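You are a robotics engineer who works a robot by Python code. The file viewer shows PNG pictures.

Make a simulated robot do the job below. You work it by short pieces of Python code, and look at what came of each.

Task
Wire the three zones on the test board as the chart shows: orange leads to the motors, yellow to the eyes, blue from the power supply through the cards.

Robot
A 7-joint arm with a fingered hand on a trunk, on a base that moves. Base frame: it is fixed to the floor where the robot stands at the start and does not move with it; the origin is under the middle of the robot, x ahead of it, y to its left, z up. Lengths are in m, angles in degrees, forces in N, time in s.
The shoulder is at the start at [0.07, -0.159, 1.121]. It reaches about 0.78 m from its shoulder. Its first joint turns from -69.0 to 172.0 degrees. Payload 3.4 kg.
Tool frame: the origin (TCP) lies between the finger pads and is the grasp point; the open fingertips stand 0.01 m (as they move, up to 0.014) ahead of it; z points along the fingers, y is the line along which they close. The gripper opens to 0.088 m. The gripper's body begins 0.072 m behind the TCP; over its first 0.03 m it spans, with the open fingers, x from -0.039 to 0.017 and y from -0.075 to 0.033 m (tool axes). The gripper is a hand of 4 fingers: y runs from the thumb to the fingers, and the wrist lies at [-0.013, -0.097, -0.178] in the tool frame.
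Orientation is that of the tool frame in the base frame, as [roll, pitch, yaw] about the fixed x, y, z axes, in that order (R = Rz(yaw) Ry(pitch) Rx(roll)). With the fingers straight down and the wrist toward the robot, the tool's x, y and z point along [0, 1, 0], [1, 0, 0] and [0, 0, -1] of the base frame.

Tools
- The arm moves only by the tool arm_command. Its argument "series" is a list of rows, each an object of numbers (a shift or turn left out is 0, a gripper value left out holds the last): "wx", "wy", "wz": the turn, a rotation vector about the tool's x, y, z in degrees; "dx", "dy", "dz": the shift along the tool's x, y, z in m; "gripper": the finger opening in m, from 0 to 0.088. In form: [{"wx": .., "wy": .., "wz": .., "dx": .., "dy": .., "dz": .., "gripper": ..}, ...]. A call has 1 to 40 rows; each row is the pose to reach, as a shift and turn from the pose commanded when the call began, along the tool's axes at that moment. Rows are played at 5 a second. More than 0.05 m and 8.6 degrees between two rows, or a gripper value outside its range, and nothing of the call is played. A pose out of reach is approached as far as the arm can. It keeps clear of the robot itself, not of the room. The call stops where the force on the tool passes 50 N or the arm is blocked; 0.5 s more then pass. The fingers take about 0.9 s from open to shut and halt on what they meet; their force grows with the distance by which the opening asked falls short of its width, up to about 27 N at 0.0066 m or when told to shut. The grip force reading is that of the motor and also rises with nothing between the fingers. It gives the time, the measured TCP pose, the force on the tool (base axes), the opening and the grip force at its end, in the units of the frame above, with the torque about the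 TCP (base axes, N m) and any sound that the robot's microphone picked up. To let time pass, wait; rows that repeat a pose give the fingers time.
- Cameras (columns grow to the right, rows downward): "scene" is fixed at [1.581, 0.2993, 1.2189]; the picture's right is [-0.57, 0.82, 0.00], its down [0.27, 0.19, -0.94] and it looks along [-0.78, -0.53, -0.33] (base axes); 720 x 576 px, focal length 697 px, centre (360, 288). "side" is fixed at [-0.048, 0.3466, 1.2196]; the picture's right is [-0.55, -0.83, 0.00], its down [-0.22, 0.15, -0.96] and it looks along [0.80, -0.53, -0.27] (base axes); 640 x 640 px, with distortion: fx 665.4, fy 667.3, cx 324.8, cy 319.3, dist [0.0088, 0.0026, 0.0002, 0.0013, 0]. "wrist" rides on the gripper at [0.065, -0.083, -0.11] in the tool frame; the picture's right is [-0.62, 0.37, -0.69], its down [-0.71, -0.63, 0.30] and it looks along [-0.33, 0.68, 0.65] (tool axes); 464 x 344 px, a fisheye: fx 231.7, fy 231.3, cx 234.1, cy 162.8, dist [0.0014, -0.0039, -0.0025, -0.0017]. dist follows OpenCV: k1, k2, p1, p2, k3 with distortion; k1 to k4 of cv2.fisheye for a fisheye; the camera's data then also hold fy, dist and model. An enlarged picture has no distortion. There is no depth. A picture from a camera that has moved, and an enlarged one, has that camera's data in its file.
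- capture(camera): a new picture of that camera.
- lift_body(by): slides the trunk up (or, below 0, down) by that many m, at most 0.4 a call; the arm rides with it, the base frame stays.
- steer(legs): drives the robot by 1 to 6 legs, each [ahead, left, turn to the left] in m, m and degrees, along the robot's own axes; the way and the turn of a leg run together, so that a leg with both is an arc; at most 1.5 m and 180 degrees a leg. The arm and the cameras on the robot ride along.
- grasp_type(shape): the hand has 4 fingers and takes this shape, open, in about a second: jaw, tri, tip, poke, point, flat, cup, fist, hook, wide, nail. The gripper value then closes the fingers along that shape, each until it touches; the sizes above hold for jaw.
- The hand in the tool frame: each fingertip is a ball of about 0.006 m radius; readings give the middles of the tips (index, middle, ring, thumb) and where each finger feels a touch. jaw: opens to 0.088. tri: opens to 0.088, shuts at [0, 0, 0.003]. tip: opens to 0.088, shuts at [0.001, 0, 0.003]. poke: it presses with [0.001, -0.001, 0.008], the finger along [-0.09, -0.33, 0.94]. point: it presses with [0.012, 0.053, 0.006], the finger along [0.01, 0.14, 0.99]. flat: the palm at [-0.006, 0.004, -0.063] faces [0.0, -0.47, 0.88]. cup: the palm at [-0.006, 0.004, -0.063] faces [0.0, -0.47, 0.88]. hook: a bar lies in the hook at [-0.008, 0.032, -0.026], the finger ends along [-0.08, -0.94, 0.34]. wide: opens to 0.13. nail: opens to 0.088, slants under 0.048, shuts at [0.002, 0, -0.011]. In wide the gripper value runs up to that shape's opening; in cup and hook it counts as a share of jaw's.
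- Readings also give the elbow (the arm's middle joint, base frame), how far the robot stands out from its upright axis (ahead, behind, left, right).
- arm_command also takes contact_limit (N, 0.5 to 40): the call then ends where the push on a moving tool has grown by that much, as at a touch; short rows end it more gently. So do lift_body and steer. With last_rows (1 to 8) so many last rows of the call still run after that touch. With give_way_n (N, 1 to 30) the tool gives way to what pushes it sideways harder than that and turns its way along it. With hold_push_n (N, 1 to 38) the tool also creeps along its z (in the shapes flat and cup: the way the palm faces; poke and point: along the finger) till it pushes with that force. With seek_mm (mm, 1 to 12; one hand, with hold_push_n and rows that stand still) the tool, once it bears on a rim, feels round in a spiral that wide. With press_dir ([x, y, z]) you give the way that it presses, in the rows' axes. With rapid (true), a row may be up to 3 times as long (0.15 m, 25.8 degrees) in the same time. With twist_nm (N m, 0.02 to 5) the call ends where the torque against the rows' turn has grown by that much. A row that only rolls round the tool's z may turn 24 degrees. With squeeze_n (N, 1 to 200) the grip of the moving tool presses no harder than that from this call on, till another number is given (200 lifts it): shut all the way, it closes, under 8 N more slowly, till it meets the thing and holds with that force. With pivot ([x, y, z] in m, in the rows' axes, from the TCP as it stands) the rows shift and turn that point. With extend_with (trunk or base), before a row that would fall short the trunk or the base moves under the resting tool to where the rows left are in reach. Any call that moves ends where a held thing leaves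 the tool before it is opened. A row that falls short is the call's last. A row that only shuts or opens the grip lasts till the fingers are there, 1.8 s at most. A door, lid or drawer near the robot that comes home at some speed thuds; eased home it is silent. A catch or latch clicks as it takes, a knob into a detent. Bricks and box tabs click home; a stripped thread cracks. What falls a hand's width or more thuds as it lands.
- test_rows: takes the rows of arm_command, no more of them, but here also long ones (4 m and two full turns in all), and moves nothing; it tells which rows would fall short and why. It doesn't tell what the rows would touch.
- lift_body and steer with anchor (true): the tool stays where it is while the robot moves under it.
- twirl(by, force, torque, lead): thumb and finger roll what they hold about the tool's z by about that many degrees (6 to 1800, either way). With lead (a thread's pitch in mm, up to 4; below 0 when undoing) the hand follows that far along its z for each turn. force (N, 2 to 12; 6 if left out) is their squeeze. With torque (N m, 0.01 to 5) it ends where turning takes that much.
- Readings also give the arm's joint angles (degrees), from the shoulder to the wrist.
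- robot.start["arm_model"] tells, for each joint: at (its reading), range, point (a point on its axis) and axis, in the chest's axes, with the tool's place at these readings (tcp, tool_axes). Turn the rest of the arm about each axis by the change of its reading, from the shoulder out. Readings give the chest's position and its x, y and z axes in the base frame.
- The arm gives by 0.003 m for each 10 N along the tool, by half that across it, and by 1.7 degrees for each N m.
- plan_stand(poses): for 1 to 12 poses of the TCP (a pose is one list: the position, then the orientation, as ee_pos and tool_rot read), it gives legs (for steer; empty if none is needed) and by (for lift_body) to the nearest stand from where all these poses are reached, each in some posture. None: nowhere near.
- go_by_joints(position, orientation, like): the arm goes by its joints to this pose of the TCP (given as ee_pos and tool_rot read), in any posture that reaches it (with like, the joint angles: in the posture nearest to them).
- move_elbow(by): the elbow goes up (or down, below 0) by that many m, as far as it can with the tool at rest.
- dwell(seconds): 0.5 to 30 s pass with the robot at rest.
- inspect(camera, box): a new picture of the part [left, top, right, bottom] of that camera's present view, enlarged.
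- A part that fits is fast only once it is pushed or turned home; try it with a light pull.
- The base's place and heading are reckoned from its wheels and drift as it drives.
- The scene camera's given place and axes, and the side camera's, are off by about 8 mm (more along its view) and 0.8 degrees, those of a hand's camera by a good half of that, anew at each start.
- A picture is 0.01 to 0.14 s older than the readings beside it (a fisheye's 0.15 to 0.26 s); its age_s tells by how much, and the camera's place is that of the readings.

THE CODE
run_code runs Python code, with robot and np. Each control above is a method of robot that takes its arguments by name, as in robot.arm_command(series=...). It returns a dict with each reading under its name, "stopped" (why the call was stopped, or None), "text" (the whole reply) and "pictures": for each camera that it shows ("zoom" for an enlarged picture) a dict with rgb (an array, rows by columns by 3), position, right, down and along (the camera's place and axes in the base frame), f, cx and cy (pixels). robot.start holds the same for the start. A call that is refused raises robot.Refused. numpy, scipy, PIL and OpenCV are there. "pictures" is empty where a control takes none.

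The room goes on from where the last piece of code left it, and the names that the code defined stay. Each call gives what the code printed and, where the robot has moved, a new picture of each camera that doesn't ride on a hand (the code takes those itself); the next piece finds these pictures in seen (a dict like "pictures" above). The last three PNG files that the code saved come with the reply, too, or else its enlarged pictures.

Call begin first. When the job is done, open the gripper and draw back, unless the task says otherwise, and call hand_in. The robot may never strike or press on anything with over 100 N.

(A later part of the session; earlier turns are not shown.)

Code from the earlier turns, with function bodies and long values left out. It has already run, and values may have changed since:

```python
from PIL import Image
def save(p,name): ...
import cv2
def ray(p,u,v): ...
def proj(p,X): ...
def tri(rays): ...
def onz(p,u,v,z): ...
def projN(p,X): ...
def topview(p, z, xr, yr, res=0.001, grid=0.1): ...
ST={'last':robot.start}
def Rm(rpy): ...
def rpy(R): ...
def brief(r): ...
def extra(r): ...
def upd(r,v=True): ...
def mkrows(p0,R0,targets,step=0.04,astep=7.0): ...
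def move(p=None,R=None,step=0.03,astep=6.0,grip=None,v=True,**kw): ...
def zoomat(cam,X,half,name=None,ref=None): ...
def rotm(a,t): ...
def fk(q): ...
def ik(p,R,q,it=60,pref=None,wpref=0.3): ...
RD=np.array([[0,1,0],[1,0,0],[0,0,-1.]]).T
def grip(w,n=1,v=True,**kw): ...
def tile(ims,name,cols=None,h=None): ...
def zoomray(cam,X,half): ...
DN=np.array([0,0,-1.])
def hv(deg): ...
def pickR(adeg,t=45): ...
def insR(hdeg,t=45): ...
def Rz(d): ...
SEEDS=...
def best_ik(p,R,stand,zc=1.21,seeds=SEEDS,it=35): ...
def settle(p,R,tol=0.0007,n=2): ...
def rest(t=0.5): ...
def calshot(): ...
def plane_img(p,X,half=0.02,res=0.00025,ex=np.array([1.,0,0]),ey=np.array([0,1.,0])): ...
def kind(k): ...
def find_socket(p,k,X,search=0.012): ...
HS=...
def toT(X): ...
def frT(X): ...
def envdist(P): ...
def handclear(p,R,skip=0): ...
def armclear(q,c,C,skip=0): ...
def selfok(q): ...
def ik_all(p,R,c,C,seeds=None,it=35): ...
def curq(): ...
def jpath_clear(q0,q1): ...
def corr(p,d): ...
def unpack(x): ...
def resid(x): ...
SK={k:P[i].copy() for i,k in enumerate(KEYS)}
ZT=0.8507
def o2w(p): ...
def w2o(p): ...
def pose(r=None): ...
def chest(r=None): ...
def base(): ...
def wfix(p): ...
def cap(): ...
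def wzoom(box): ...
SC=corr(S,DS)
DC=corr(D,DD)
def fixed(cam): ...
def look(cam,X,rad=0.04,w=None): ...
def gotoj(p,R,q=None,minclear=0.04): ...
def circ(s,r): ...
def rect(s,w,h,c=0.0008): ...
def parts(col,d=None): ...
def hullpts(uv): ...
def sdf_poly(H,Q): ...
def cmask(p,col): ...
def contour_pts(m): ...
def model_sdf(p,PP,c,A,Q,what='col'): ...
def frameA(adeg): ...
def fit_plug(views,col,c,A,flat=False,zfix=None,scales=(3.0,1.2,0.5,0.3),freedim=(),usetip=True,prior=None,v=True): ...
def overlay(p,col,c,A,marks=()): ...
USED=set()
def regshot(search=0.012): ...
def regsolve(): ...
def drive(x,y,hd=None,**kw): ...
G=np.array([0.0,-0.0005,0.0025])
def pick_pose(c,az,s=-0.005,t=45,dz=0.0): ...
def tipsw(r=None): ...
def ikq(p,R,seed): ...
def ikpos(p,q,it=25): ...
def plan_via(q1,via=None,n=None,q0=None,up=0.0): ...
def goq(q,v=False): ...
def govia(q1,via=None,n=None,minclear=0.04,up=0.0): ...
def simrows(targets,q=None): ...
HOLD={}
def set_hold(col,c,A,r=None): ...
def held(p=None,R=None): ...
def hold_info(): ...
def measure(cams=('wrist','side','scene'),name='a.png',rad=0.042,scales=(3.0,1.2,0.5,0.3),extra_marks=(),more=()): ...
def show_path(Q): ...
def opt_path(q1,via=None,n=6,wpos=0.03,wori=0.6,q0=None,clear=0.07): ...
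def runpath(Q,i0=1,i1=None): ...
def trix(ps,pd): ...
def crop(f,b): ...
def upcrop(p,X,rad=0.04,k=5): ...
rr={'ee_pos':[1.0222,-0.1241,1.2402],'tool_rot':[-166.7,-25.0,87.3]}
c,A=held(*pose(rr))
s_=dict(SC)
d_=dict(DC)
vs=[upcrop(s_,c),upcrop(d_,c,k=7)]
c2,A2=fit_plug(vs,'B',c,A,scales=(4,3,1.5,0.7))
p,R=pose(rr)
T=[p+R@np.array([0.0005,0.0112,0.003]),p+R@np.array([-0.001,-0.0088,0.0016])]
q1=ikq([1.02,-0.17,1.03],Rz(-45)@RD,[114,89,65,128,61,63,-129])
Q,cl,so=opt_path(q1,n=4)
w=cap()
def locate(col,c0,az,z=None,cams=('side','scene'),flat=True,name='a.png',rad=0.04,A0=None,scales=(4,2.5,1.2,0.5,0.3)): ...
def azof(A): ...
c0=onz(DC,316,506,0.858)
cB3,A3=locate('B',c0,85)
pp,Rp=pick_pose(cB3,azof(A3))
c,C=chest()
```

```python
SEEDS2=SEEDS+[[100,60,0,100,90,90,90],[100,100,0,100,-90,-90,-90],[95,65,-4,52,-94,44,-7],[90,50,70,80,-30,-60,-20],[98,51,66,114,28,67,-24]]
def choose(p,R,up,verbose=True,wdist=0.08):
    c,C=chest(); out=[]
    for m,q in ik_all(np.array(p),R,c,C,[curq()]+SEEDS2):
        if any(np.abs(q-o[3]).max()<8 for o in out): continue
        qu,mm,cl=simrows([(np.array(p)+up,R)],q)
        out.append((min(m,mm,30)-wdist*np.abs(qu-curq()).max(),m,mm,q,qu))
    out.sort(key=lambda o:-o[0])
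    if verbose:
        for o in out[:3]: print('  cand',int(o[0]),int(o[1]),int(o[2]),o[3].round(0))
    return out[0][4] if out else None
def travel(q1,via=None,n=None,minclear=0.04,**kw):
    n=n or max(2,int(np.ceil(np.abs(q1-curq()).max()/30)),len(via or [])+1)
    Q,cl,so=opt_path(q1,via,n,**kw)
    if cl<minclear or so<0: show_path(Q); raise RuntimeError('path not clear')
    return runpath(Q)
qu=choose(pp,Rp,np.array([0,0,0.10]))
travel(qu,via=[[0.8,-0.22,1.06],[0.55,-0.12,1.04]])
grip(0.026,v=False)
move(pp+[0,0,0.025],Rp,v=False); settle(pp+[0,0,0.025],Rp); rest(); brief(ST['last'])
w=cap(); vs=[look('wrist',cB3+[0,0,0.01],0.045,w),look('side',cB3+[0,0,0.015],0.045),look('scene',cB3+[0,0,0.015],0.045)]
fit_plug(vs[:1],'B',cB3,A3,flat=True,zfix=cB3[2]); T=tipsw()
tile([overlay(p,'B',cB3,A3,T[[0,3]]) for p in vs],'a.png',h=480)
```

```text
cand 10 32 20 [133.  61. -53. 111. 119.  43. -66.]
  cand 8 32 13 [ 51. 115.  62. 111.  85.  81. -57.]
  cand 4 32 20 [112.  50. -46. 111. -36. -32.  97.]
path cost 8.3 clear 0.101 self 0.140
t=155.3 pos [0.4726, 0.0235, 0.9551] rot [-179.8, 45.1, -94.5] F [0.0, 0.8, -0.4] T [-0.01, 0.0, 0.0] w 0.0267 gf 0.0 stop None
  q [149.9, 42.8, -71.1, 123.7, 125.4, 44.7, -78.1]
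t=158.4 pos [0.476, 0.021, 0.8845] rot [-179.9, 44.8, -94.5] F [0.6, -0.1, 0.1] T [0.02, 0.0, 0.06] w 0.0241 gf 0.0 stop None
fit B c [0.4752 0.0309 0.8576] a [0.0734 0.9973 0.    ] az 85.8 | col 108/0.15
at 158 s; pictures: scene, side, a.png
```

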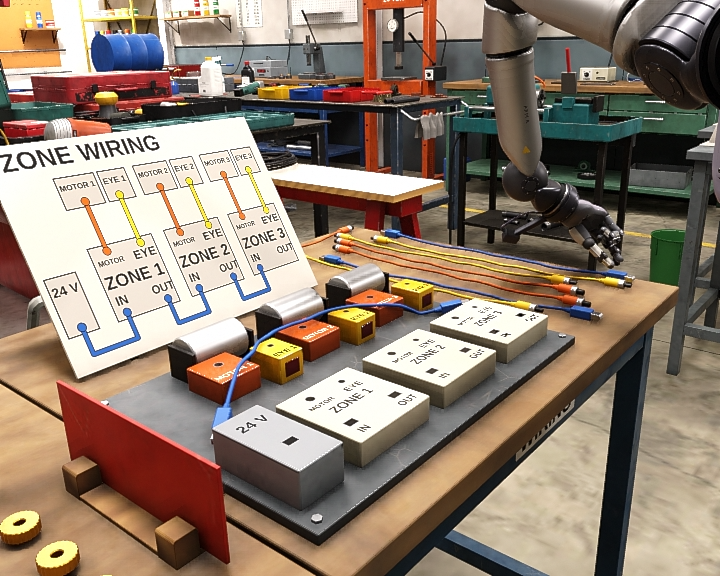

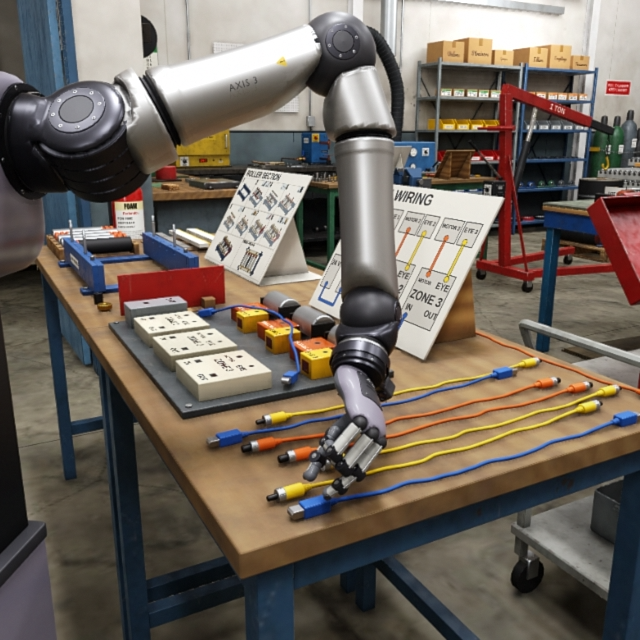

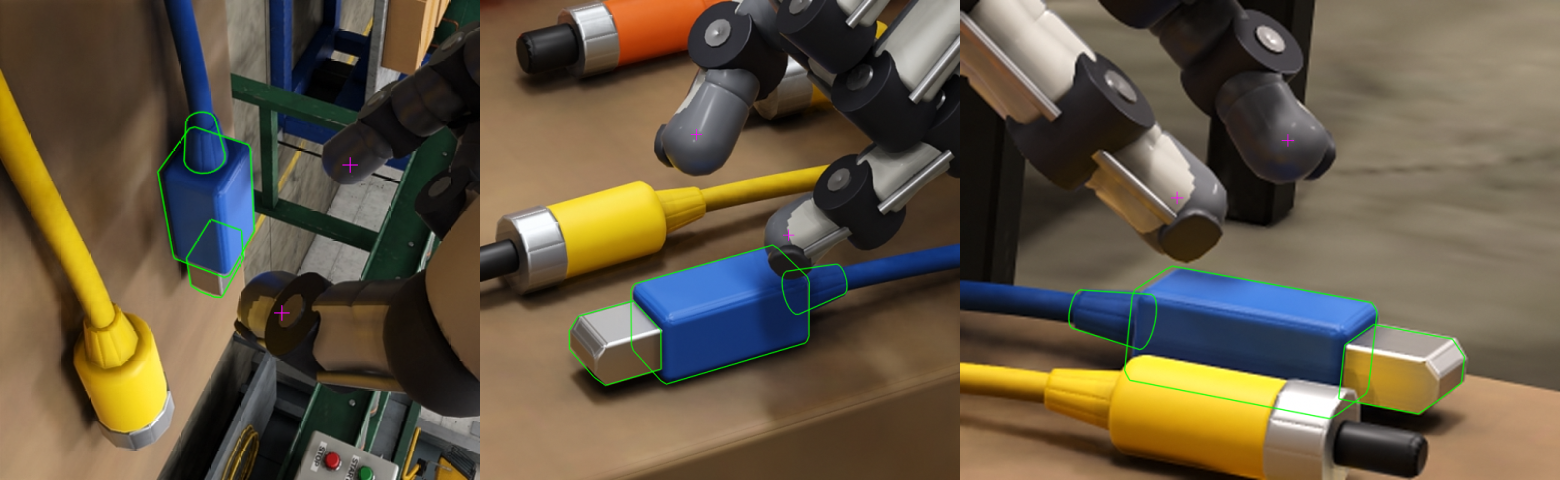

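```python
def touch(r=None):
    r=r or ST['last']
    return [l for l in r['text'].split('\n') if l.startswith('touch')]
cB3w=np.array([0.4754,0.0305,cB3[2]])
pp,Rp=pick_pose(cB3w,85.5,dz=0.0)
move(pp+[0,0,0.010],Rp,v=False); settle(pp+[0,0,0.010],Rp)
r=move(pp,Rp,step=0.003,contact_limit=3)
r=grip(0.0,n=1,squeeze_n=27); print(r['fingertips'])
set_hold('B',cB3w,frameA(85.5)); hold_info()
LOG=[]
def logshot(cams=('side','scene')):
    r=ST['last']; c,A=held(); LOG.append((r,[look(k,c,0.04) for k in cams]))
logshot()
move(pp+[0,-0.003,0.02],step=0.01,v=False); move(pp+[0.02,-0.03,0.10],step=0.025,v=False)
for i in range(4):
    rest(0.5 if i==0 else 3.0); logshot(); print(ST['last']['time_s'],ST['last']['gripper_width'],np.array(ST['last']['fingertips'])[[0,3]].ravel(),touch())
move(pp+[0,-0.003,0.02],step=0.025,v=False); move(pp+[0,0,0.002],step=0.006,contact_limit=3,v=False)
grip(0.024,v=False); move(pp+[0,0,0.03],v=False)
def analyse(LOG,col,name='a.png'):
    ims=[]
    for r,vs in LOG:
        c,A=held(*pose(r)); c,A=fit_plug(vs,col,c,A,scales=(2.5,1.2,0.5,0.3),v=False); set_hold(col,c,A,r); print(r['time_s'],end=' '); hold_info()
        ims.append([overlay(p,col,c,A,tipsw(r)[[0,3]]) for p in vs])
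    tile([cv2.resize(i[j],(360,360 if j==0 else 360)) for j in range(len(ims[0])) for i in ims],name,cols=len(ims))
analyse(LOG,'B')
```

```text
t=161.0 pos [0.4732, 0.0227, 0.8589] rot [-179.9, 44.6, -94.6] F [-0.1, 0.6, 0.9] T [0.0, -0.01, -0.03] w 0.0241 gf 0.0 stop None
   > touch: [[0.0014, 0.0205, 0.011], -, -, [0.0017, -0.0231, 0.0109]]
   > joints allow a turn about the tool's z of: [290.0, -240.0]
t=161.8 pos [0.4728, 0.0229, 0.8594] rot [180.0, 44.6, -94.7] F [-0.7, 0.1, 3.4] T [0.03, 0.08, 0.0] w 0.0057 gf 19.0 stop None
   > mean force: [-0.48, -0.2, 2.53]
   > touch: [[0.0003, 0.011, 0.0074], -, -, [-0.0003, -0.007, 0.0023]]
   > joints allow a turn about the tool's z of: [290.0, -240.0]
[[0.0009, 0.0118, 0.0052], [-0.0071, -0.0023, -0.0404], [-0.0211, -0.0065, -0.0465], [0.0003, -0.0118, 0.0029]]
in hand c [-3.4 -2.   5.9] tilt 44.6 skew 0.2 b [ 0.002  1.    -0.002]
164.9 0.0054 [ 0.0003  0.0091  0.0038  0.0075 -0.0101  0.0025] ['touch: [[0.0008, 0.0082, 0.0042], -, -, [0.0052, -0.0073, 0.0034]]']
167.9 0.0065 [ 0.0005  0.0112  0.0039 -0.0003 -0.0119  0.0023] ['touch: [[0.001, 0.0079, 0.0045], -, -, [0.0, -0.0071, 0.0027]]']
170.9 0.0059 [ 0.0016  0.0097  0.0031  0.0005 -0.0107  0.0028] ['touch: [[-0.0001, 0.0073, 0.0046], -, -, [-0.0008, -0.0076, 0.0034]]']
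173.9 0.0063 [ 0.0016  0.0097  0.0031  0.0005 -0.0107  0.0028] ['touch: [[0.0017, 0.007, 0.0044], -, -, [-0.0008, -0.0085, 0.003]]']
161.8 in hand c [-3.6  0.4  4.5] tilt 44.9 skew -1.5 b [0.215 0.944 0.25 ]
164.9 in hand c [ 0.2 -1.7  5.9] tilt 49.0 skew -15.5 b [0.549 0.508 0.664]
167.9 in hand c [-3.6 -0.5  5.5] tilt 43.6 skew -2.2 b [0.21  0.939 0.273]
170.9 in hand c [-3.  -0.8  5.7] tilt 43.6 skew -2.4 b [0.231 0.926 0.299]
173.9 in hand c [-3.4 -0.7  5.6] tilt 43.6 skew -2.1 b [0.221 0.933 0.282]
at 179 s; pictures: scene, side, a.png
```

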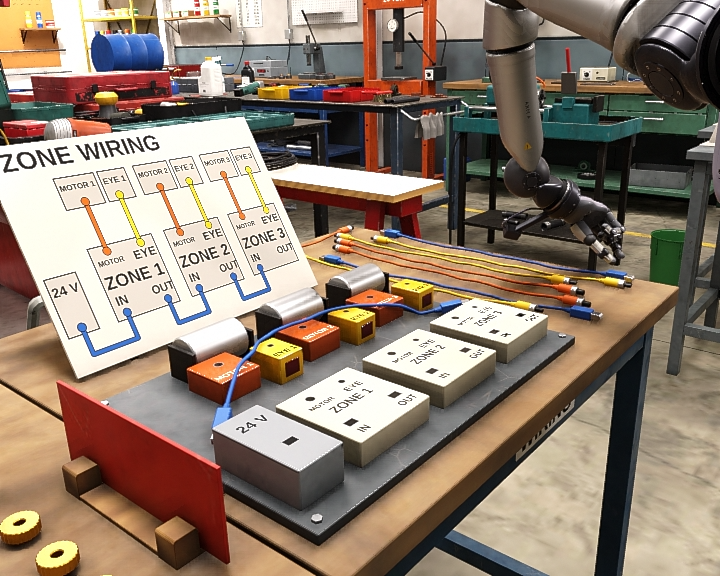

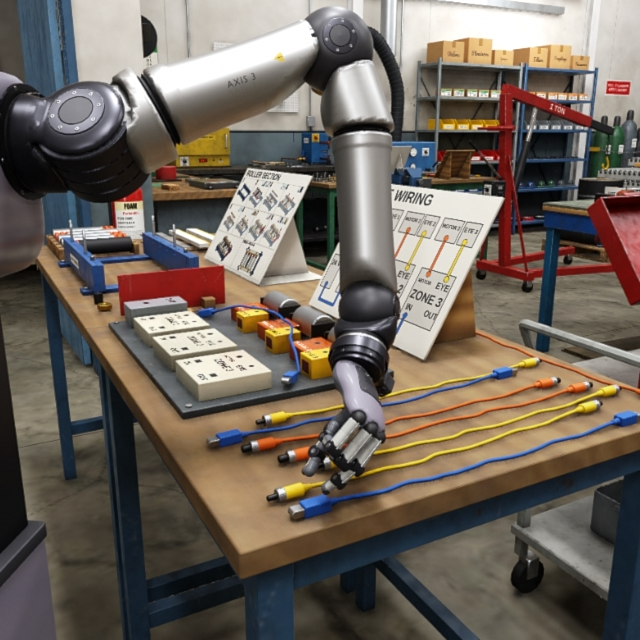

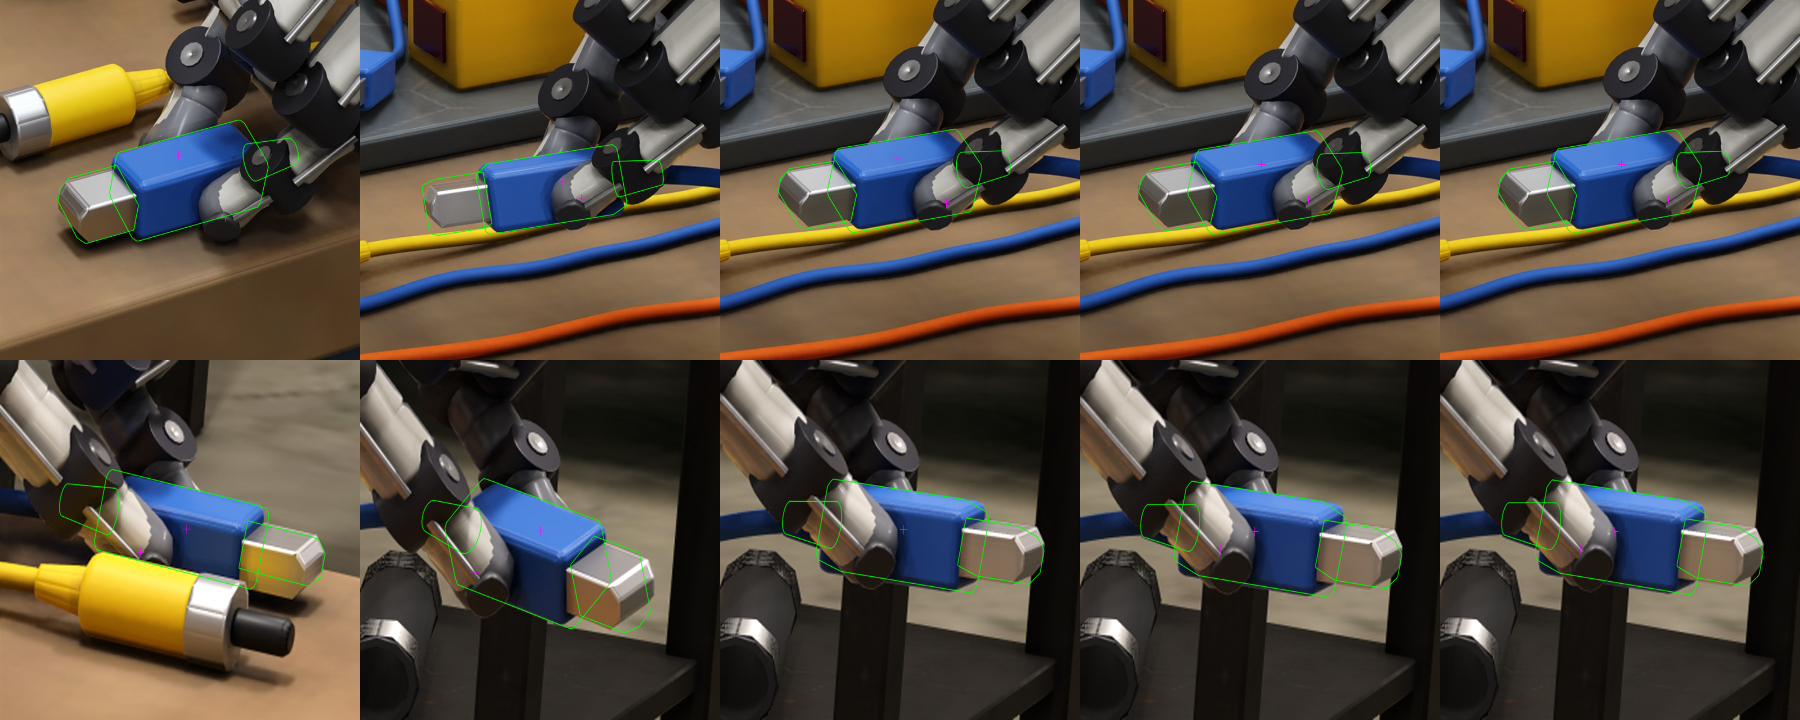

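```python
def topT(p,z,xr,yr,res=0.0005,grid=0.05):
    xs=np.arange(xr[1],xr[0],-res); ys=np.arange(yr[0],yr[1],res)
    XX,YY=np.meshgrid(xs,ys); Pw=frT(np.stack([XX,YY,np.full_like(XX,z)],-1))
    uv=projN(p,Pw).astype(np.float32)
    im=cv2.remap(np.asarray(p['rgb']).astype(np.uint8),uv[...,0],uv[...,1],cv2.INTER_CUBIC).copy()
    if grid:
        for gx in np.arange(np.ceil(xr[0]/grid)*grid,xr[1],grid):
            u=int(round((xr[1]-gx)/res)); cv2.line(im,(u,0),(u,im.shape[0]),(0,255,0),1); cv2.putText(im,'%.2f'%gx,(u+2,12),0,0.4,(255,255,255),1)
        for gy in np.arange(np.ceil(yr[0]/grid)*grid,yr[1],grid):
            v=int(round((gy-yr[0])/res)); cv2.line(im,(0,v),(im.shape[1],v),(0,255,0),1); cv2.putText(im,'%.2f'%gy,(2,v-2),0,0.4,(255,255,255),1)
    return im
Image.fromarray(topT(SC,0.8907,(-0.25,0.33),(-0.25,0.16))).save('b.png')
print({k:toT(v).round(4) for k,v in SK.items()})
for n,(ps,pd) in {'PS corner':((299,471),(125,311))}.items(): print(toT(trix(ps,pd)))
print('table edge',toT(onz(SC,678,288,ZT)),toT(onz(SC,360,576,ZT)),'board',toT(onz(SC,316,534,ZT+0.01)),toT(onz(SC,574,338,ZT+0.01)),toT(onz(DC,394,371,ZT+0.01)))
print('chart',toT(onz(SC,76,379,ZT)),toT(onz(SC,317,291,ZT)),toT(trix((229,118),(504,197))))
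print('red',toT(onz(SC,226,566,ZT)),toT(trix((220,466),(118,276))),toT(trix((57,381),(223,266))))
Aa=Rz(28)@rotm(np.array([0,1.,0]),np.radians(15))
cA,AA=locate('B',[1.185,-0.135,0.873],0,flat=False,A0=Aa,name=None); ims=[overlay(p,'B',cA,AA) for p in ST['vs']]
Ab=Rz(165)@rotm(np.array([0,1.,0]),np.radians(-10))
cBb,AB=locate('B',[0.785,-0.12,0.871],0,flat=False,A0=Ab,name=None); ims+=[overlay(p,'B',cBb,AB) for p in ST['vs']]
tile(ims,'a.png',h=380)
```

```text
{'PS': array([0.2154, 0.0538, 0.9027]), '1IN': array([0.1446, 0.0618, 0.8908]), '1OUT': array([0.0768, 0.0618, 0.8908]), '1M': array([ 0.1347, -0.    ,  0.8907]), '1E': array([0.0868, 0.    , 0.8907]), '2IN': array([0.0099, 0.0617, 0.8908]), '2OUT': array([-0.058 ,  0.0618,  0.8908]), '2M': array([0.    , 0.    , 0.8907]), '2E': array([-0.0479, -0.    ,  0.8907]), '3IN': array([-0.1249,  0.0617,  0.8907]), '3OUT': array([-0.1929,  0.0617,  0.8908]), '3M': array([-0.1349, -0.0002,  0.8907]), '3E': array([-0.1827, -0.    ,  0.8908]), 'M1': array([ 0.1388, -0.1365,  0.8905]), 'E1': array([ 0.0769, -0.1176,  0.8966]), 'M2': array([ 0.0041, -0.1367,  0.8906]), 'E2': array([-0.0579, -0.1177,  0.8966]), 'M3': array([-0.1307, -0.1367,  0.8906]), 'E3': array([-0.1926, -0.1177,  0.8966])}
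[ 1.2245 -0.0133  0.8906] miss 0.0057
[0.2348 0.0867 0.8906]
table edge [-0.5332  0.1604  0.8507] [0.2588 0.1661 0.8507] board [0.2534 0.1169 0.8607] [-0.2299  0.1201  0.8607] [-0.2312 -0.2191  0.8607]
[ 0.7647 -0.5316  1.1136] miss 0.0001
chart [ 0.2174 -0.3112  0.8507] [-0.186  -0.2906  0.8507] [-0.1818 -0.4669  1.1136]
[ 1.3021 -0.0232  0.9403] miss 0.0005
[ 1.2874 -0.2469  0.94  ] miss 0.0009
red [0.314  0.0789 0.8507] [0.3129 0.0831 0.9403] [ 0.3163 -0.141   0.94  ]
fit B c [ 1.1771 -0.1567  0.8727] a [ 0.8143  0.523  -0.2517] az 32.7 | col 206/0.08, col 93/0.06 
fit B c [ 0.7717 -0.1171  0.8717] a [-0.8413  0.5332  0.0888] az 147.6 | col 36/0.35, col 102/0.31
at 179 s; pictures: b.png, a.png
```

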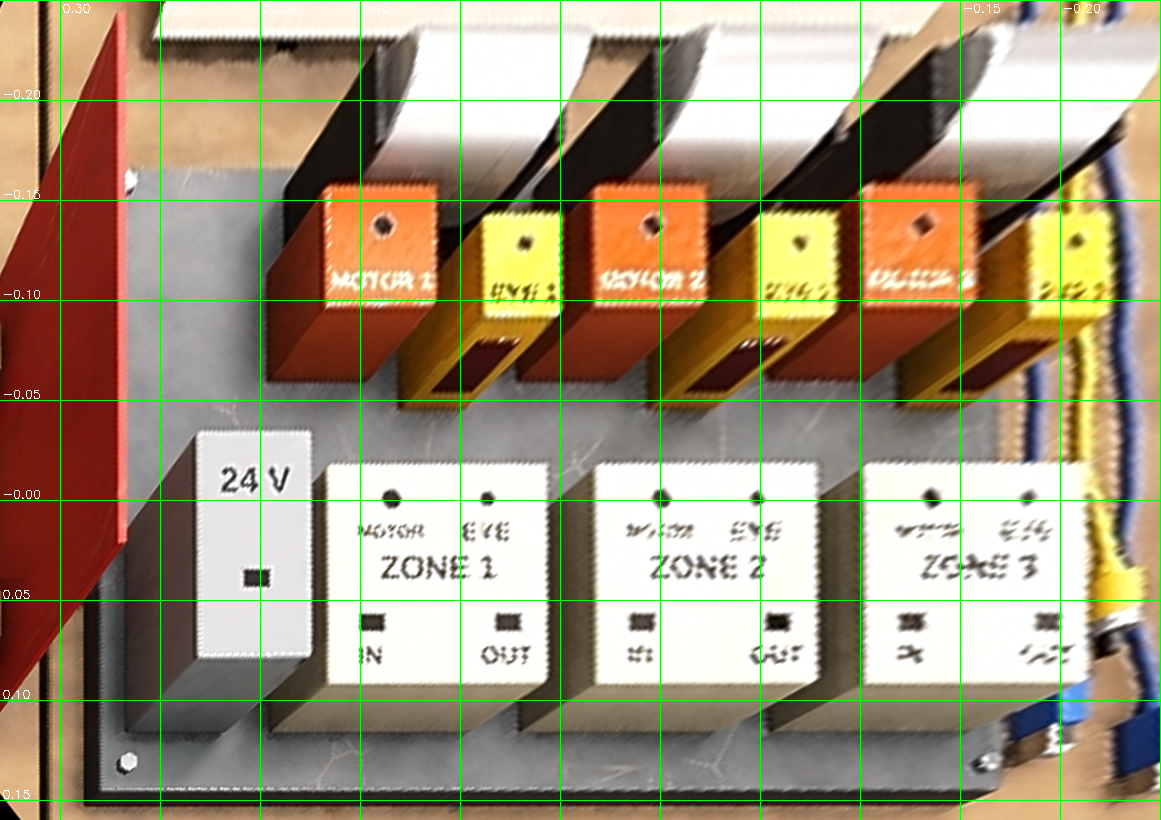

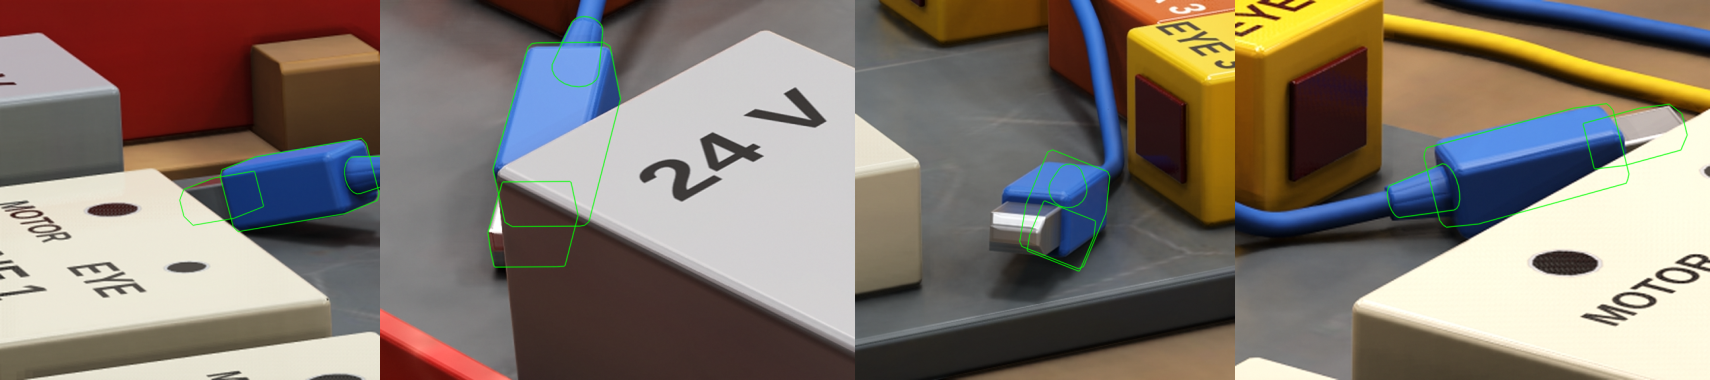

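```python
BOX0=[(-0.535,1.6,-0.54,0.165,ZT),(-0.231,0.254,-0.22,0.12,ZT+0.01),(0.187,0.243,-0.018,0.092,0.9027),(0.308,0.32,-0.142,0.084,0.941),(0.28,0.35,-0.12,0.06,0.885),(0.36,1.6,-0.5,0.17,0.93)]
for o in (-0.1349,0,0.1347):
    BOX0+=[(-0.079+o,0.033+o,-0.019,0.092,0.8907),(-0.024+o,0.033+o,-0.158,-0.097,0.8907),(-0.077+o,-0.039+o,-0.134,-0.082,0.8966),(-0.07+o,0.04+o,-0.21,-0.16,0.913)]
def setbox():
    global BX
    L=list(BOX0)
    for k in USED:
        t=toT(SK[k]); L.append((t[0]-0.008,t[0]+0.008,t[1]-0.008,t[1]+0.008,t[2]+0.042))
    BX=np.array(L)
setbox()
def envdist(P):
    T=toT(P); x,y,z=T[:,0:1],T[:,1:2],T[:,2:3]
    dx=np.maximum(np.maximum(BX[:,0]-x,x-BX[:,1]),0); dy=np.maximum(np.maximum(BX[:,2]-y,y-BX[:,3]),0); dz=z-BX[:,4]
    d=np.where((dx==0)&(dy==0),dz,np.sqrt(dx**2+dy**2+np.maximum(dz,0)**2)).min(1)
    dx=np.maximum(np.maximum(-0.19-T[:,0],T[:,0]-0.225),0)
    A=np.array([-0.29,0.85]); B=np.array([-0.467,1.118]); Q=T[:,1:]; t=np.clip(((Q-A)@(B-A))/((B-A)@(B-A)),0,1)
    dd=np.linalg.norm(Q-(A+t[:,None]*(B-A)),axis=1)
    inside=((Q-A)@np.array([0.268,0.177])<0)&(T[:,2]<1.118)&(T[:,1]>-0.47); dd=np.where(inside,0,dd)
    return np.minimum(d,np.hypot(dx,dd))
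def pen_pose(c,a,t=45,roll=0,s=-0.005,dz=0.0007):
    a=np.array(a)/np.linalg.norm(a); y=np.cross(a,DN); y/=np.linalg.norm(y); y=rotm(a,np.radians(roll))@y; n=np.cross(y,a); t=np.radians(t)
    z=n*np.cos(t)+a*np.sin(t); x=n*np.sin(t)-a*np.cos(t); R=np.array([x,y,z]).T
    return np.array(c)+a*s-n*dz-R@G,R
def clearlist(p,R):
    P=p+HS[:,:3]@R.T; return ((envdist(P)-HS[:,3])*1000).round(0)
print(AA)
for t in (38,42,45):
    pp,Rp=pen_pose(cA,AA[:,0],t); print(t,clearlist(pp,Rp))
pp,Rp=pen_pose(cA,AA[:,0],44)
qu=choose(pp,Rp,np.array([0,0,0.10]))
```

```text
[[ 0.8143 -0.5376  0.2189]
 [ 0.523   0.8431  0.125 ]
 [-0.2517  0.0127  0.9677]]
38 [ 8.  8. 21. 27. 50. 21. 24. 26. 21. 19. 36. 34. 45. 46. 47. 86. 23. 46.]
42 [ 8.  8. 22. 28. 47. 20. 22. 22. 23. 21. 35. 36. 47. 43. 42. 80. 15. 40.]
45 [ 8.  8. 21. 28. 44. 20. 20. 20. 25. 22. 34. 37. 49. 41. 37. 75.  9. 35.]
at 179 s; pictures: none, as the robot has not moved
```

```python
def stand_eval(poses,xs,ys=(0.31,),hds=(-40,),zc=1.21):
    for hd in hds:
      for y in ys:
        for x in xs:
            out=[]
            for p,R in poses:
                s=ik_all(np.array(p),R,np.array([x,y,zc]),Rz(hd),SEEDS2,it=28)
                out.append(int(max(m for m,q in s)) if s else '--')
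            print((x,y,hd),out)
move(pose()[0]+[0,-0.03,0.08],v=False)
stand_eval([(pp,Rp),(SK['PS']+[0,0,0.02],insR(85.4)),(SK['1IN']+[0,0,0.02],insR(85.4)),pick_pose([0.88,-0.04,0.898],180)],[0.85,0.9,0.95,1.0])
```

```text
(0.85, 0.31, -40) ['--', 59, 45, 11]
(0.9, 0.31, -40) [18, 50, 38, 3]
(0.95, 0.31, -40) [22, 42, 33, '--']
(1.0, 0.31, -40) [25, 36, 30, '--']
at 180 s; pictures: scene, side
```

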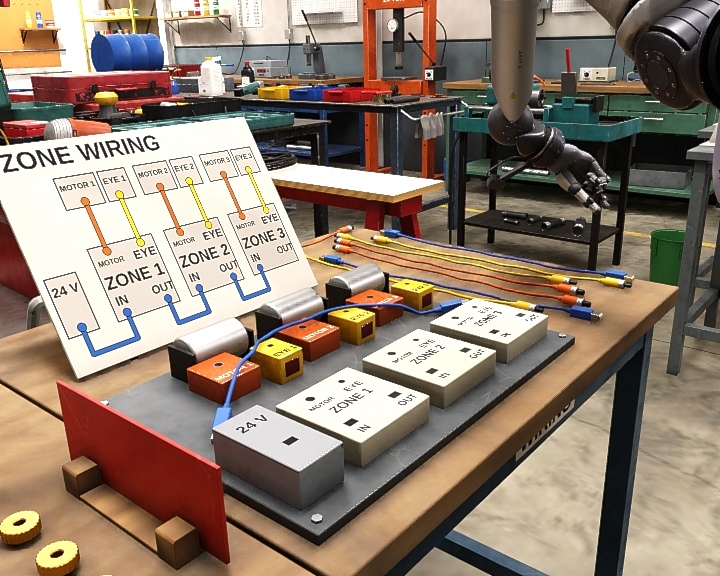

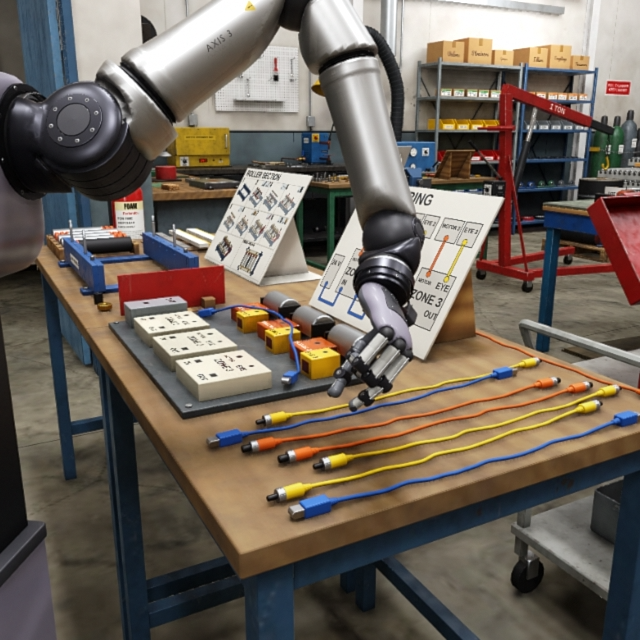

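```python
q1=ikq([0.85,-0.17,1.04],Rz(-60)@RD,[114,89,65,128,61,63,-129]); print(q1)
travel(q1,via=[[0.6,-0.15,1.06]])
drive(0.94,0.315)
print(regshot()); 
move(pose()[0]+[0.05,0,-0.02],Rz(-45)@RD,v=False); print(regshot()); regsolve()
qu=choose(pp,Rp,np.array([0,0,0.10]))
c,C=chest()
for m,q in ik_all(SK['PS']+[0,0,0.02],insR(85.4),c,C,SEEDS2): print(int(m),q.round(0))
```

```text
[ 102.2367  106.3588   81.5395  139.1827   60.0776   72.801  -123.7103]
path cost 15.1 clear 0.092 self 0.159
t=188.3 pos [0.8497, -0.1705, 1.0374] rot [179.9, -0.3, 29.8] F [0.0, -0.1, -0.4] T [0.01, 0.0, 0.01] w 0.024 gf 0.0 stop None
  q [106.7, 106.9, 76.6, 139.3, 58.8, 73.1, -124.0]
t=190.2 pos [1.023, -0.1716, 1.0369] rot [-180.0, -0.2, 30.1] F [-0.2, -0.3, -0.2] T [-0.01, 0.01, 0.02] w 0.024 gf 0.0 stop None
base [  0.943    0.3187 -39.7598]
9
7
reg n=16 yaw 0.08 shift [-1.1447 -1.2871] med res 0.36
  cand 2 21 14 [ 75.  44.  81.  53. 131.  94.  10.]
  cand 0 19 12 [ 71.  44.  89.  53. 126.  96.  12.]
  cand -2 18 12 [  94.    3.  -34.   53. -125.   96.  -33.]
45 [114.  47.  20.  99.  27. -36. -74.]
45 [ 85.  65.  64.  99. -26. -36. -35.]
45 [ 92.  63.  56.  99. -19. -35. -40.]
19 [ 73.  66.  80.  99. 143.  38. 152.]
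45 [100.  60.  44.  99.  -8. -33. -49.]
35 [ 117.   13.  -10.   99. -104.   62.   79.]
45 [ 84.  65.  66.  99. -28. -36. -34.]
45 [111.  51.  26.  99.  17. -34. -67.]
at 192 s; pictures: scene, side
```

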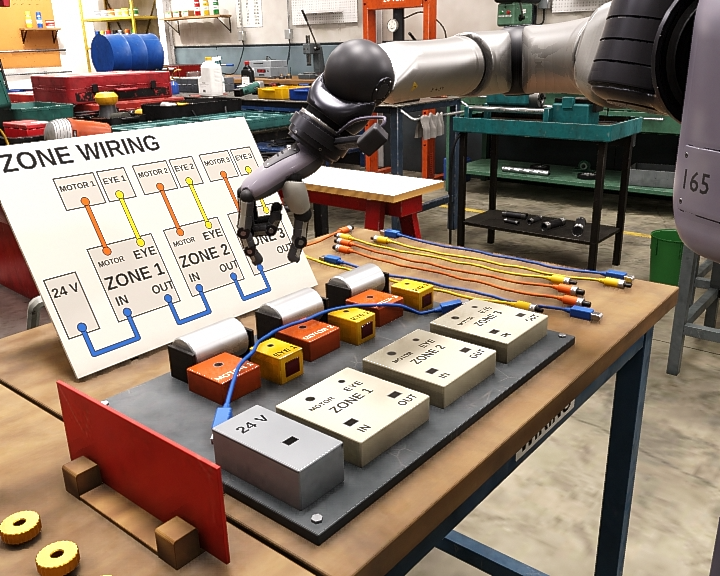

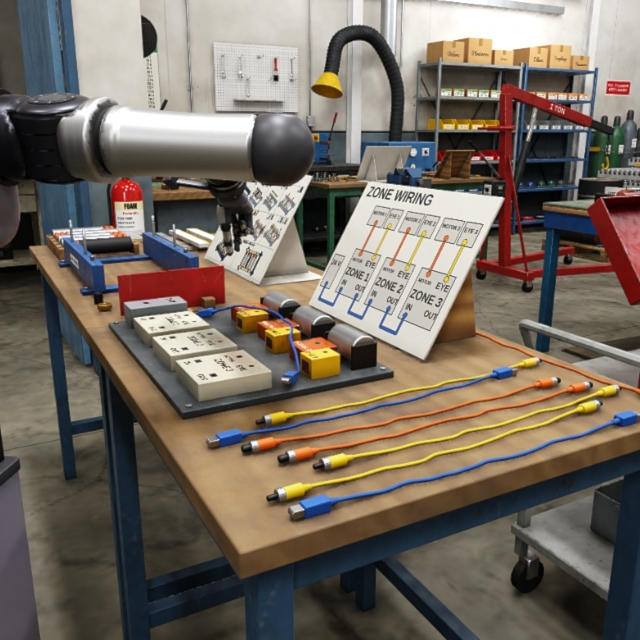

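```python
pp,Rp=pen_pose(cA,AA[:,0],42)
q=ikq(pp,Rp,[94,3,-34,53,-125,96,-33]); qu,mm,cl=simrows([(pp+[0,0.02,0.09],Rp)],q); print(q,qu,mm,cl)
q_=ikq(pp,Rp,[75,44,81,53,131,94,10]); qu_,mm,cl=simrows([(pp+[0,0.02,0.09],Rp)],q_); print(q_,qu_,mm,cl)
Q,cl,so=opt_path(qu,via=[[1.12,-0.1,1.05]],n=7); show_path(Q)
Q2,cl,so=opt_path(qu_,via=[[1.12,-0.1,1.05]],n=5); show_path(Q2)
```

```text
[  93.7071    1.0533  -35.6532   53.8236 -124.5648   96.1347  -31.9606] [ 109.6588   -6.1535  -37.7819   71.3832 -127.0188   99.2869  -34.8572] 15.713066748498832 0.024870365681980998
[ 72.3048  44.096   86.5485  53.848  126.3771  95.3833  13.2857] [ 81.0451  52.6003  88.8658  71.4065 128.7706  98.2574  26.6733] 16.742602730941286 0.02487036565015153
path cost 28.4 clear 0.057 self 0.135
[ 105.   98.   72.  133.   60.   63. -132.] [ 1.071 -0.17   1.016] a [-0.54 -0.48 -0.69] y [ 0.7  -0.71 -0.  ] elbow [ 0.7  -0.06  1.2 ]
[ 120.   75.   45.  132.   33.   75. -104.] [ 1.114 -0.188  0.997] a [-0.66 -0.61 -0.43] y [ 0.64 -0.75  0.17] elbow [ 0.79 -0.11  1.24]
[126.  57.   8. 134. -30.  82. -69.] [ 1.152 -0.184  1.008] a [-0.26 -0.96 -0.09] y [ 0.71 -0.21  0.67] elbow [ 0.85 -0.12  1.28]
[134.  34. -24. 131. -75.  90. -44.] [ 1.14  -0.12   1.033] a [ 0.43 -0.9   0.11] y [0.62 0.42 0.66] elbow [ 0.92 -0.09  1.35]
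[133.  17. -33. 120. -93.  92. -34.] [ 1.132 -0.109  1.027] a [ 0.8  -0.59  0.07] y [0.48 0.76 0.43] elbow [ 0.99 -0.06  1.37]
[ 126.    5.  -35.  104. -106.   94.  -30.] [ 1.143 -0.118  1.009] a [ 0.98 -0.22 -0.04] y [0.18 0.96 0.2 ] elbow [ 1.05 -0.04  1.35]
[ 118.   -2.  -36.   88. -117.   96.  -31.] [ 1.157 -0.129  0.989] a [ 0.97  0.16 -0.16] y [-0.19  0.98  0.06] elbow [ 1.08 -0.02  1.32]
[ 110.   -6.  -38.   71. -127.   99.  -35.] [ 1.172 -0.139  0.967] a [ 0.83  0.49 -0.28] y [-0.54  0.84  0.  ] elbow [ 1.11 -0.02  1.28]
path cost 24.0 clear 0.057 self 0.187
[ 105.   98.   72.  133.   60.   63. -132.] [ 1.071 -0.17   1.016] a [-0.54 -0.48 -0.69] y [ 0.7  -0.71 -0.  ] elbow [ 0.7  -0.06  1.2 ]
[ 104.   88.   78.  130.   71.   72. -120.] [ 1.098 -0.141  1.03 ] a [-0.62 -0.28 -0.73] y [ 0.61 -0.78 -0.17] elbow [ 0.74 -0.09  1.21]
[102.  81.  83. 126.  86.  80. -91.] [ 1.123 -0.103  1.047] a [-0.61  0.28 -0.74] y [ 0.23 -0.86 -0.46] elbow [ 0.77 -0.11  1.22]
[ 91.  79.  83. 102. 129.  82. -20.] [ 1.129 -0.117  1.022] a [0.53 0.84 0.13] y [-0.63  0.45 -0.63] elbow [ 0.78 -0.11  1.21]
[ 85.  66.  86.  86. 135.  89.  12.] [ 1.151 -0.129  0.995] a [ 0.84  0.55 -0.  ] y [-0.57  0.8  -0.17] elbow [ 0.84 -0.13  1.2 ]
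[ 81.  53.  89.  71. 129.  98.  27.] [ 1.172 -0.139  0.967] a [ 0.83  0.49 -0.28] y [-0.54  0.84  0.  ] elbow [ 0.91 -0.13  1.18]
at 192 s; pictures: none, as the robot has not moved
```

```python
runpath(Q)
grip(0.026,v=False)
move(pp+[0,0,0.025],Rp,step=0.02,v=False); settle(pp+[0,0,0.025],Rp); rest(); brief(ST['last'])
w=cap(); vs=[look('wrist',cA+[0,0,0.01],0.045,w),look('side',cA+[0,0,0.015],0.045),look('scene',cA+[0,0,0.015],0.045)]
fit_plug(vs[:1],'B',cA,AA,flat=True,zfix=cA[2]); T=tipsw(); print(T[[0,3]])
tile([overlay(p,'B',cA,AA,T[[0,3]]) for p in vs]+[look('scene',[1.12,-0.25,0.95],0.12)],'a.png',h=400)
```

```text
t=201.5 pos [1.1744, -0.1399, 0.9717] rot [179.8, 27.5, -147.2] F [-0.1, -0.1, -0.3] T [0.02, -0.02, -0.01] w 0.0231 gf 0.1 stop None
  q [110.3, -5.2, -35.9, 71.0, -128.6, 98.5, -33.9]
t=204.8 pos [1.1725, -0.1594, 0.9008] rot [-179.8, 27.7, -147.3] F [0.1, -0.8, 0.1] T [0.01, -0.02, -0.03] w 0.0243 gf 0.0 stop None
fit B c [ 1.1779 -0.1557  0.8727] a [ 0.8166  0.5195 -0.2517] az 32.5 | col 175/0.13 
[[ 1.1624 -0.1423  0.8975]
 [ 1.1832 -0.1742  0.8982]]
at 205 s; pictures: scene, side, a.png
```

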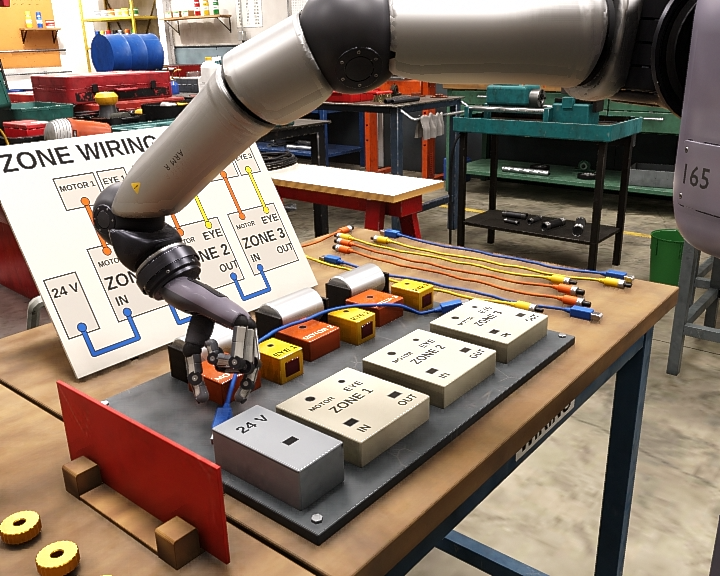

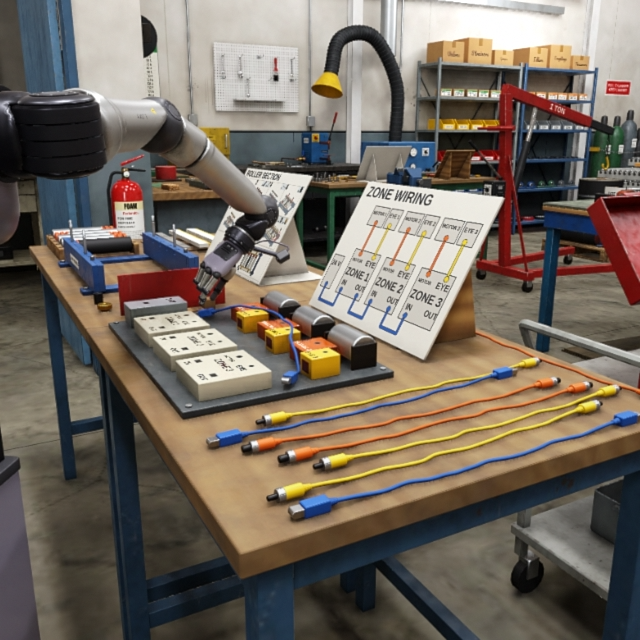

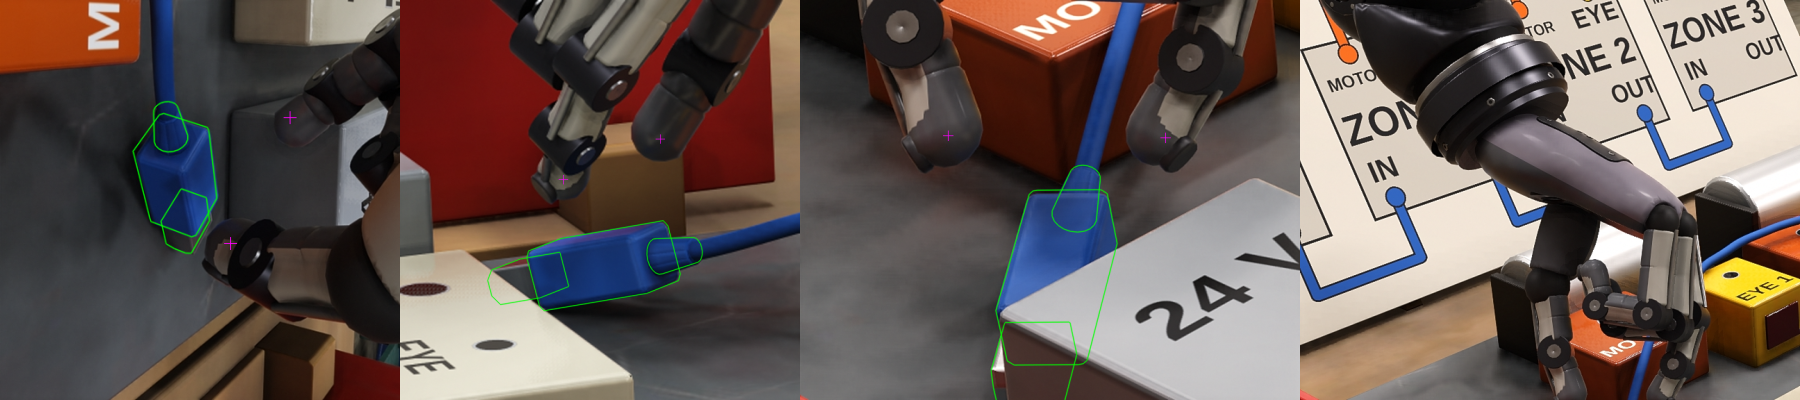

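```python
def hand(r=None):
    r=r or ST['last']; T=np.array(r['fingertips'])*1000
    print('   w %.4f gf %.1f idx'%(r['gripper_width'],r['gripper_force']),T[0].round(1),'thb',T[3].round(1),touch(r))
def rollprior(R,wt=0.35):
    yt=R[:,1]
    def f(cc,AA):
        k=1 if abs(AA[:,1]@yt)>abs(AA[:,2]@yt) else 2
        return np.full(6,np.degrees(AA[:,3-k]@yt)*wt*0.2)
    return f
def measure(cams=('wrist','side','scene'),name='a.png',rad=0.042,scales=(3.0,1.2,0.5,0.3),extra_marks=(),more=(),dwell=0.5):
    if dwell: rest(dwell)
    c,A=held(); w=cap() if 'wrist' in cams else None
    vs=[look(k,c+A[:,0]*0.004,rad,w) for k in cams]
    c,A=fit_plug(vs,HOLD['col'],c,A,scales=scales,prior=rollprior(pose()[1]) if HOLD['col']=='B' else None); set_hold(HOLD['col'],c,A); hold_info(); hand()
    if name: tile([overlay(p,HOLD['col'],c,A,extra_marks) for p in vs]+list(more),name,h=440)
    ST['vs']=vs
    return c,A
cAw=cA+np.array([0.0006,0.0007,0])
pp,Rp=pen_pose(cAw,AA[:,0],42,dz=0.0003)
move(pp+[0,0,0.010],Rp,v=False); settle(pp+[0,0,0.010],Rp)
r=move(pp,Rp,step=0.003,contact_limit=3)
r=grip(0.0,n=3,squeeze_n=14); hand()
set_hold('B',cAw,AA); hold_info()
move(pp+[0,0,0.02],step=0.008,v=False); hand(); move(pp+[-0.01,0.01,0.09],step=0.02,v=False)
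measure()
```

```text
t=206.8 pos [1.1745, -0.159, 0.8777] rot [-179.9, 27.4, -147.4] F [-0.3, -0.5, 0.1] T [0.02, -0.03, -0.02] w 0.0243 gf 0.1 stop None
   > joints allow a turn about the tool's z of: [360.0, -150.0]
t=208.6 pos [1.1745, -0.1588, 0.8776] rot [-179.9, 27.4, -147.4] F [0.5, 0.2, 0.6] T [0.0, 0.03, -0.01] w 0.0097 gf 14.1 stop None
   > mean force: [0.19, -0.15, 0.28]
   > touch: [[0.0, 0.0078, 0.0028], -, -, [-0.0003, -0.0071, 0.0018]]
   > joints allow a turn about the tool's z of: [360.0, -150.0]
   w 0.0097 gf 14.1 idx [-0.5 10.3  2.8] thb [  0.2 -10.2   2.5] ['touch: [[0.0, 0.0078, 0.0028], -, -, [-0.0003, -0.0071, 0.0018]]']
in hand c [-1.9 -0.2  6.5] tilt 42.0 skew 0.1 b [-0.008  1.    -0.012]
   w 0.0097 gf 13.9 idx [-0.5 10.3  2.8] thb [  0.2 -10.2   2.5] ['touch: [[-0.0002, 0.0079, 0.0032], -, -, [-0.0003, -0.0075, 0.0026]]']
fit B c [ 1.165  -0.1473  0.9636] a [ 0.8247  0.5326 -0.1903] az 32.9 | col 62/0.46, col 170/0.21, col 102/0.30 
in hand c [-2.1  0.9  4.9] tilt 38.4 skew 0.2 b [0.044 0.998 0.049]
   w 0.0103 gf 14.2 idx [ 1.2 11.1  2.7] thb [  0.2 -10.2   2.5] ['touch: [[0.0013, 0.0083, 0.0025], -, -, [-0.001, -0.0075, 0.0021]]']
at 212 s; pictures: scene, side, a.png
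```

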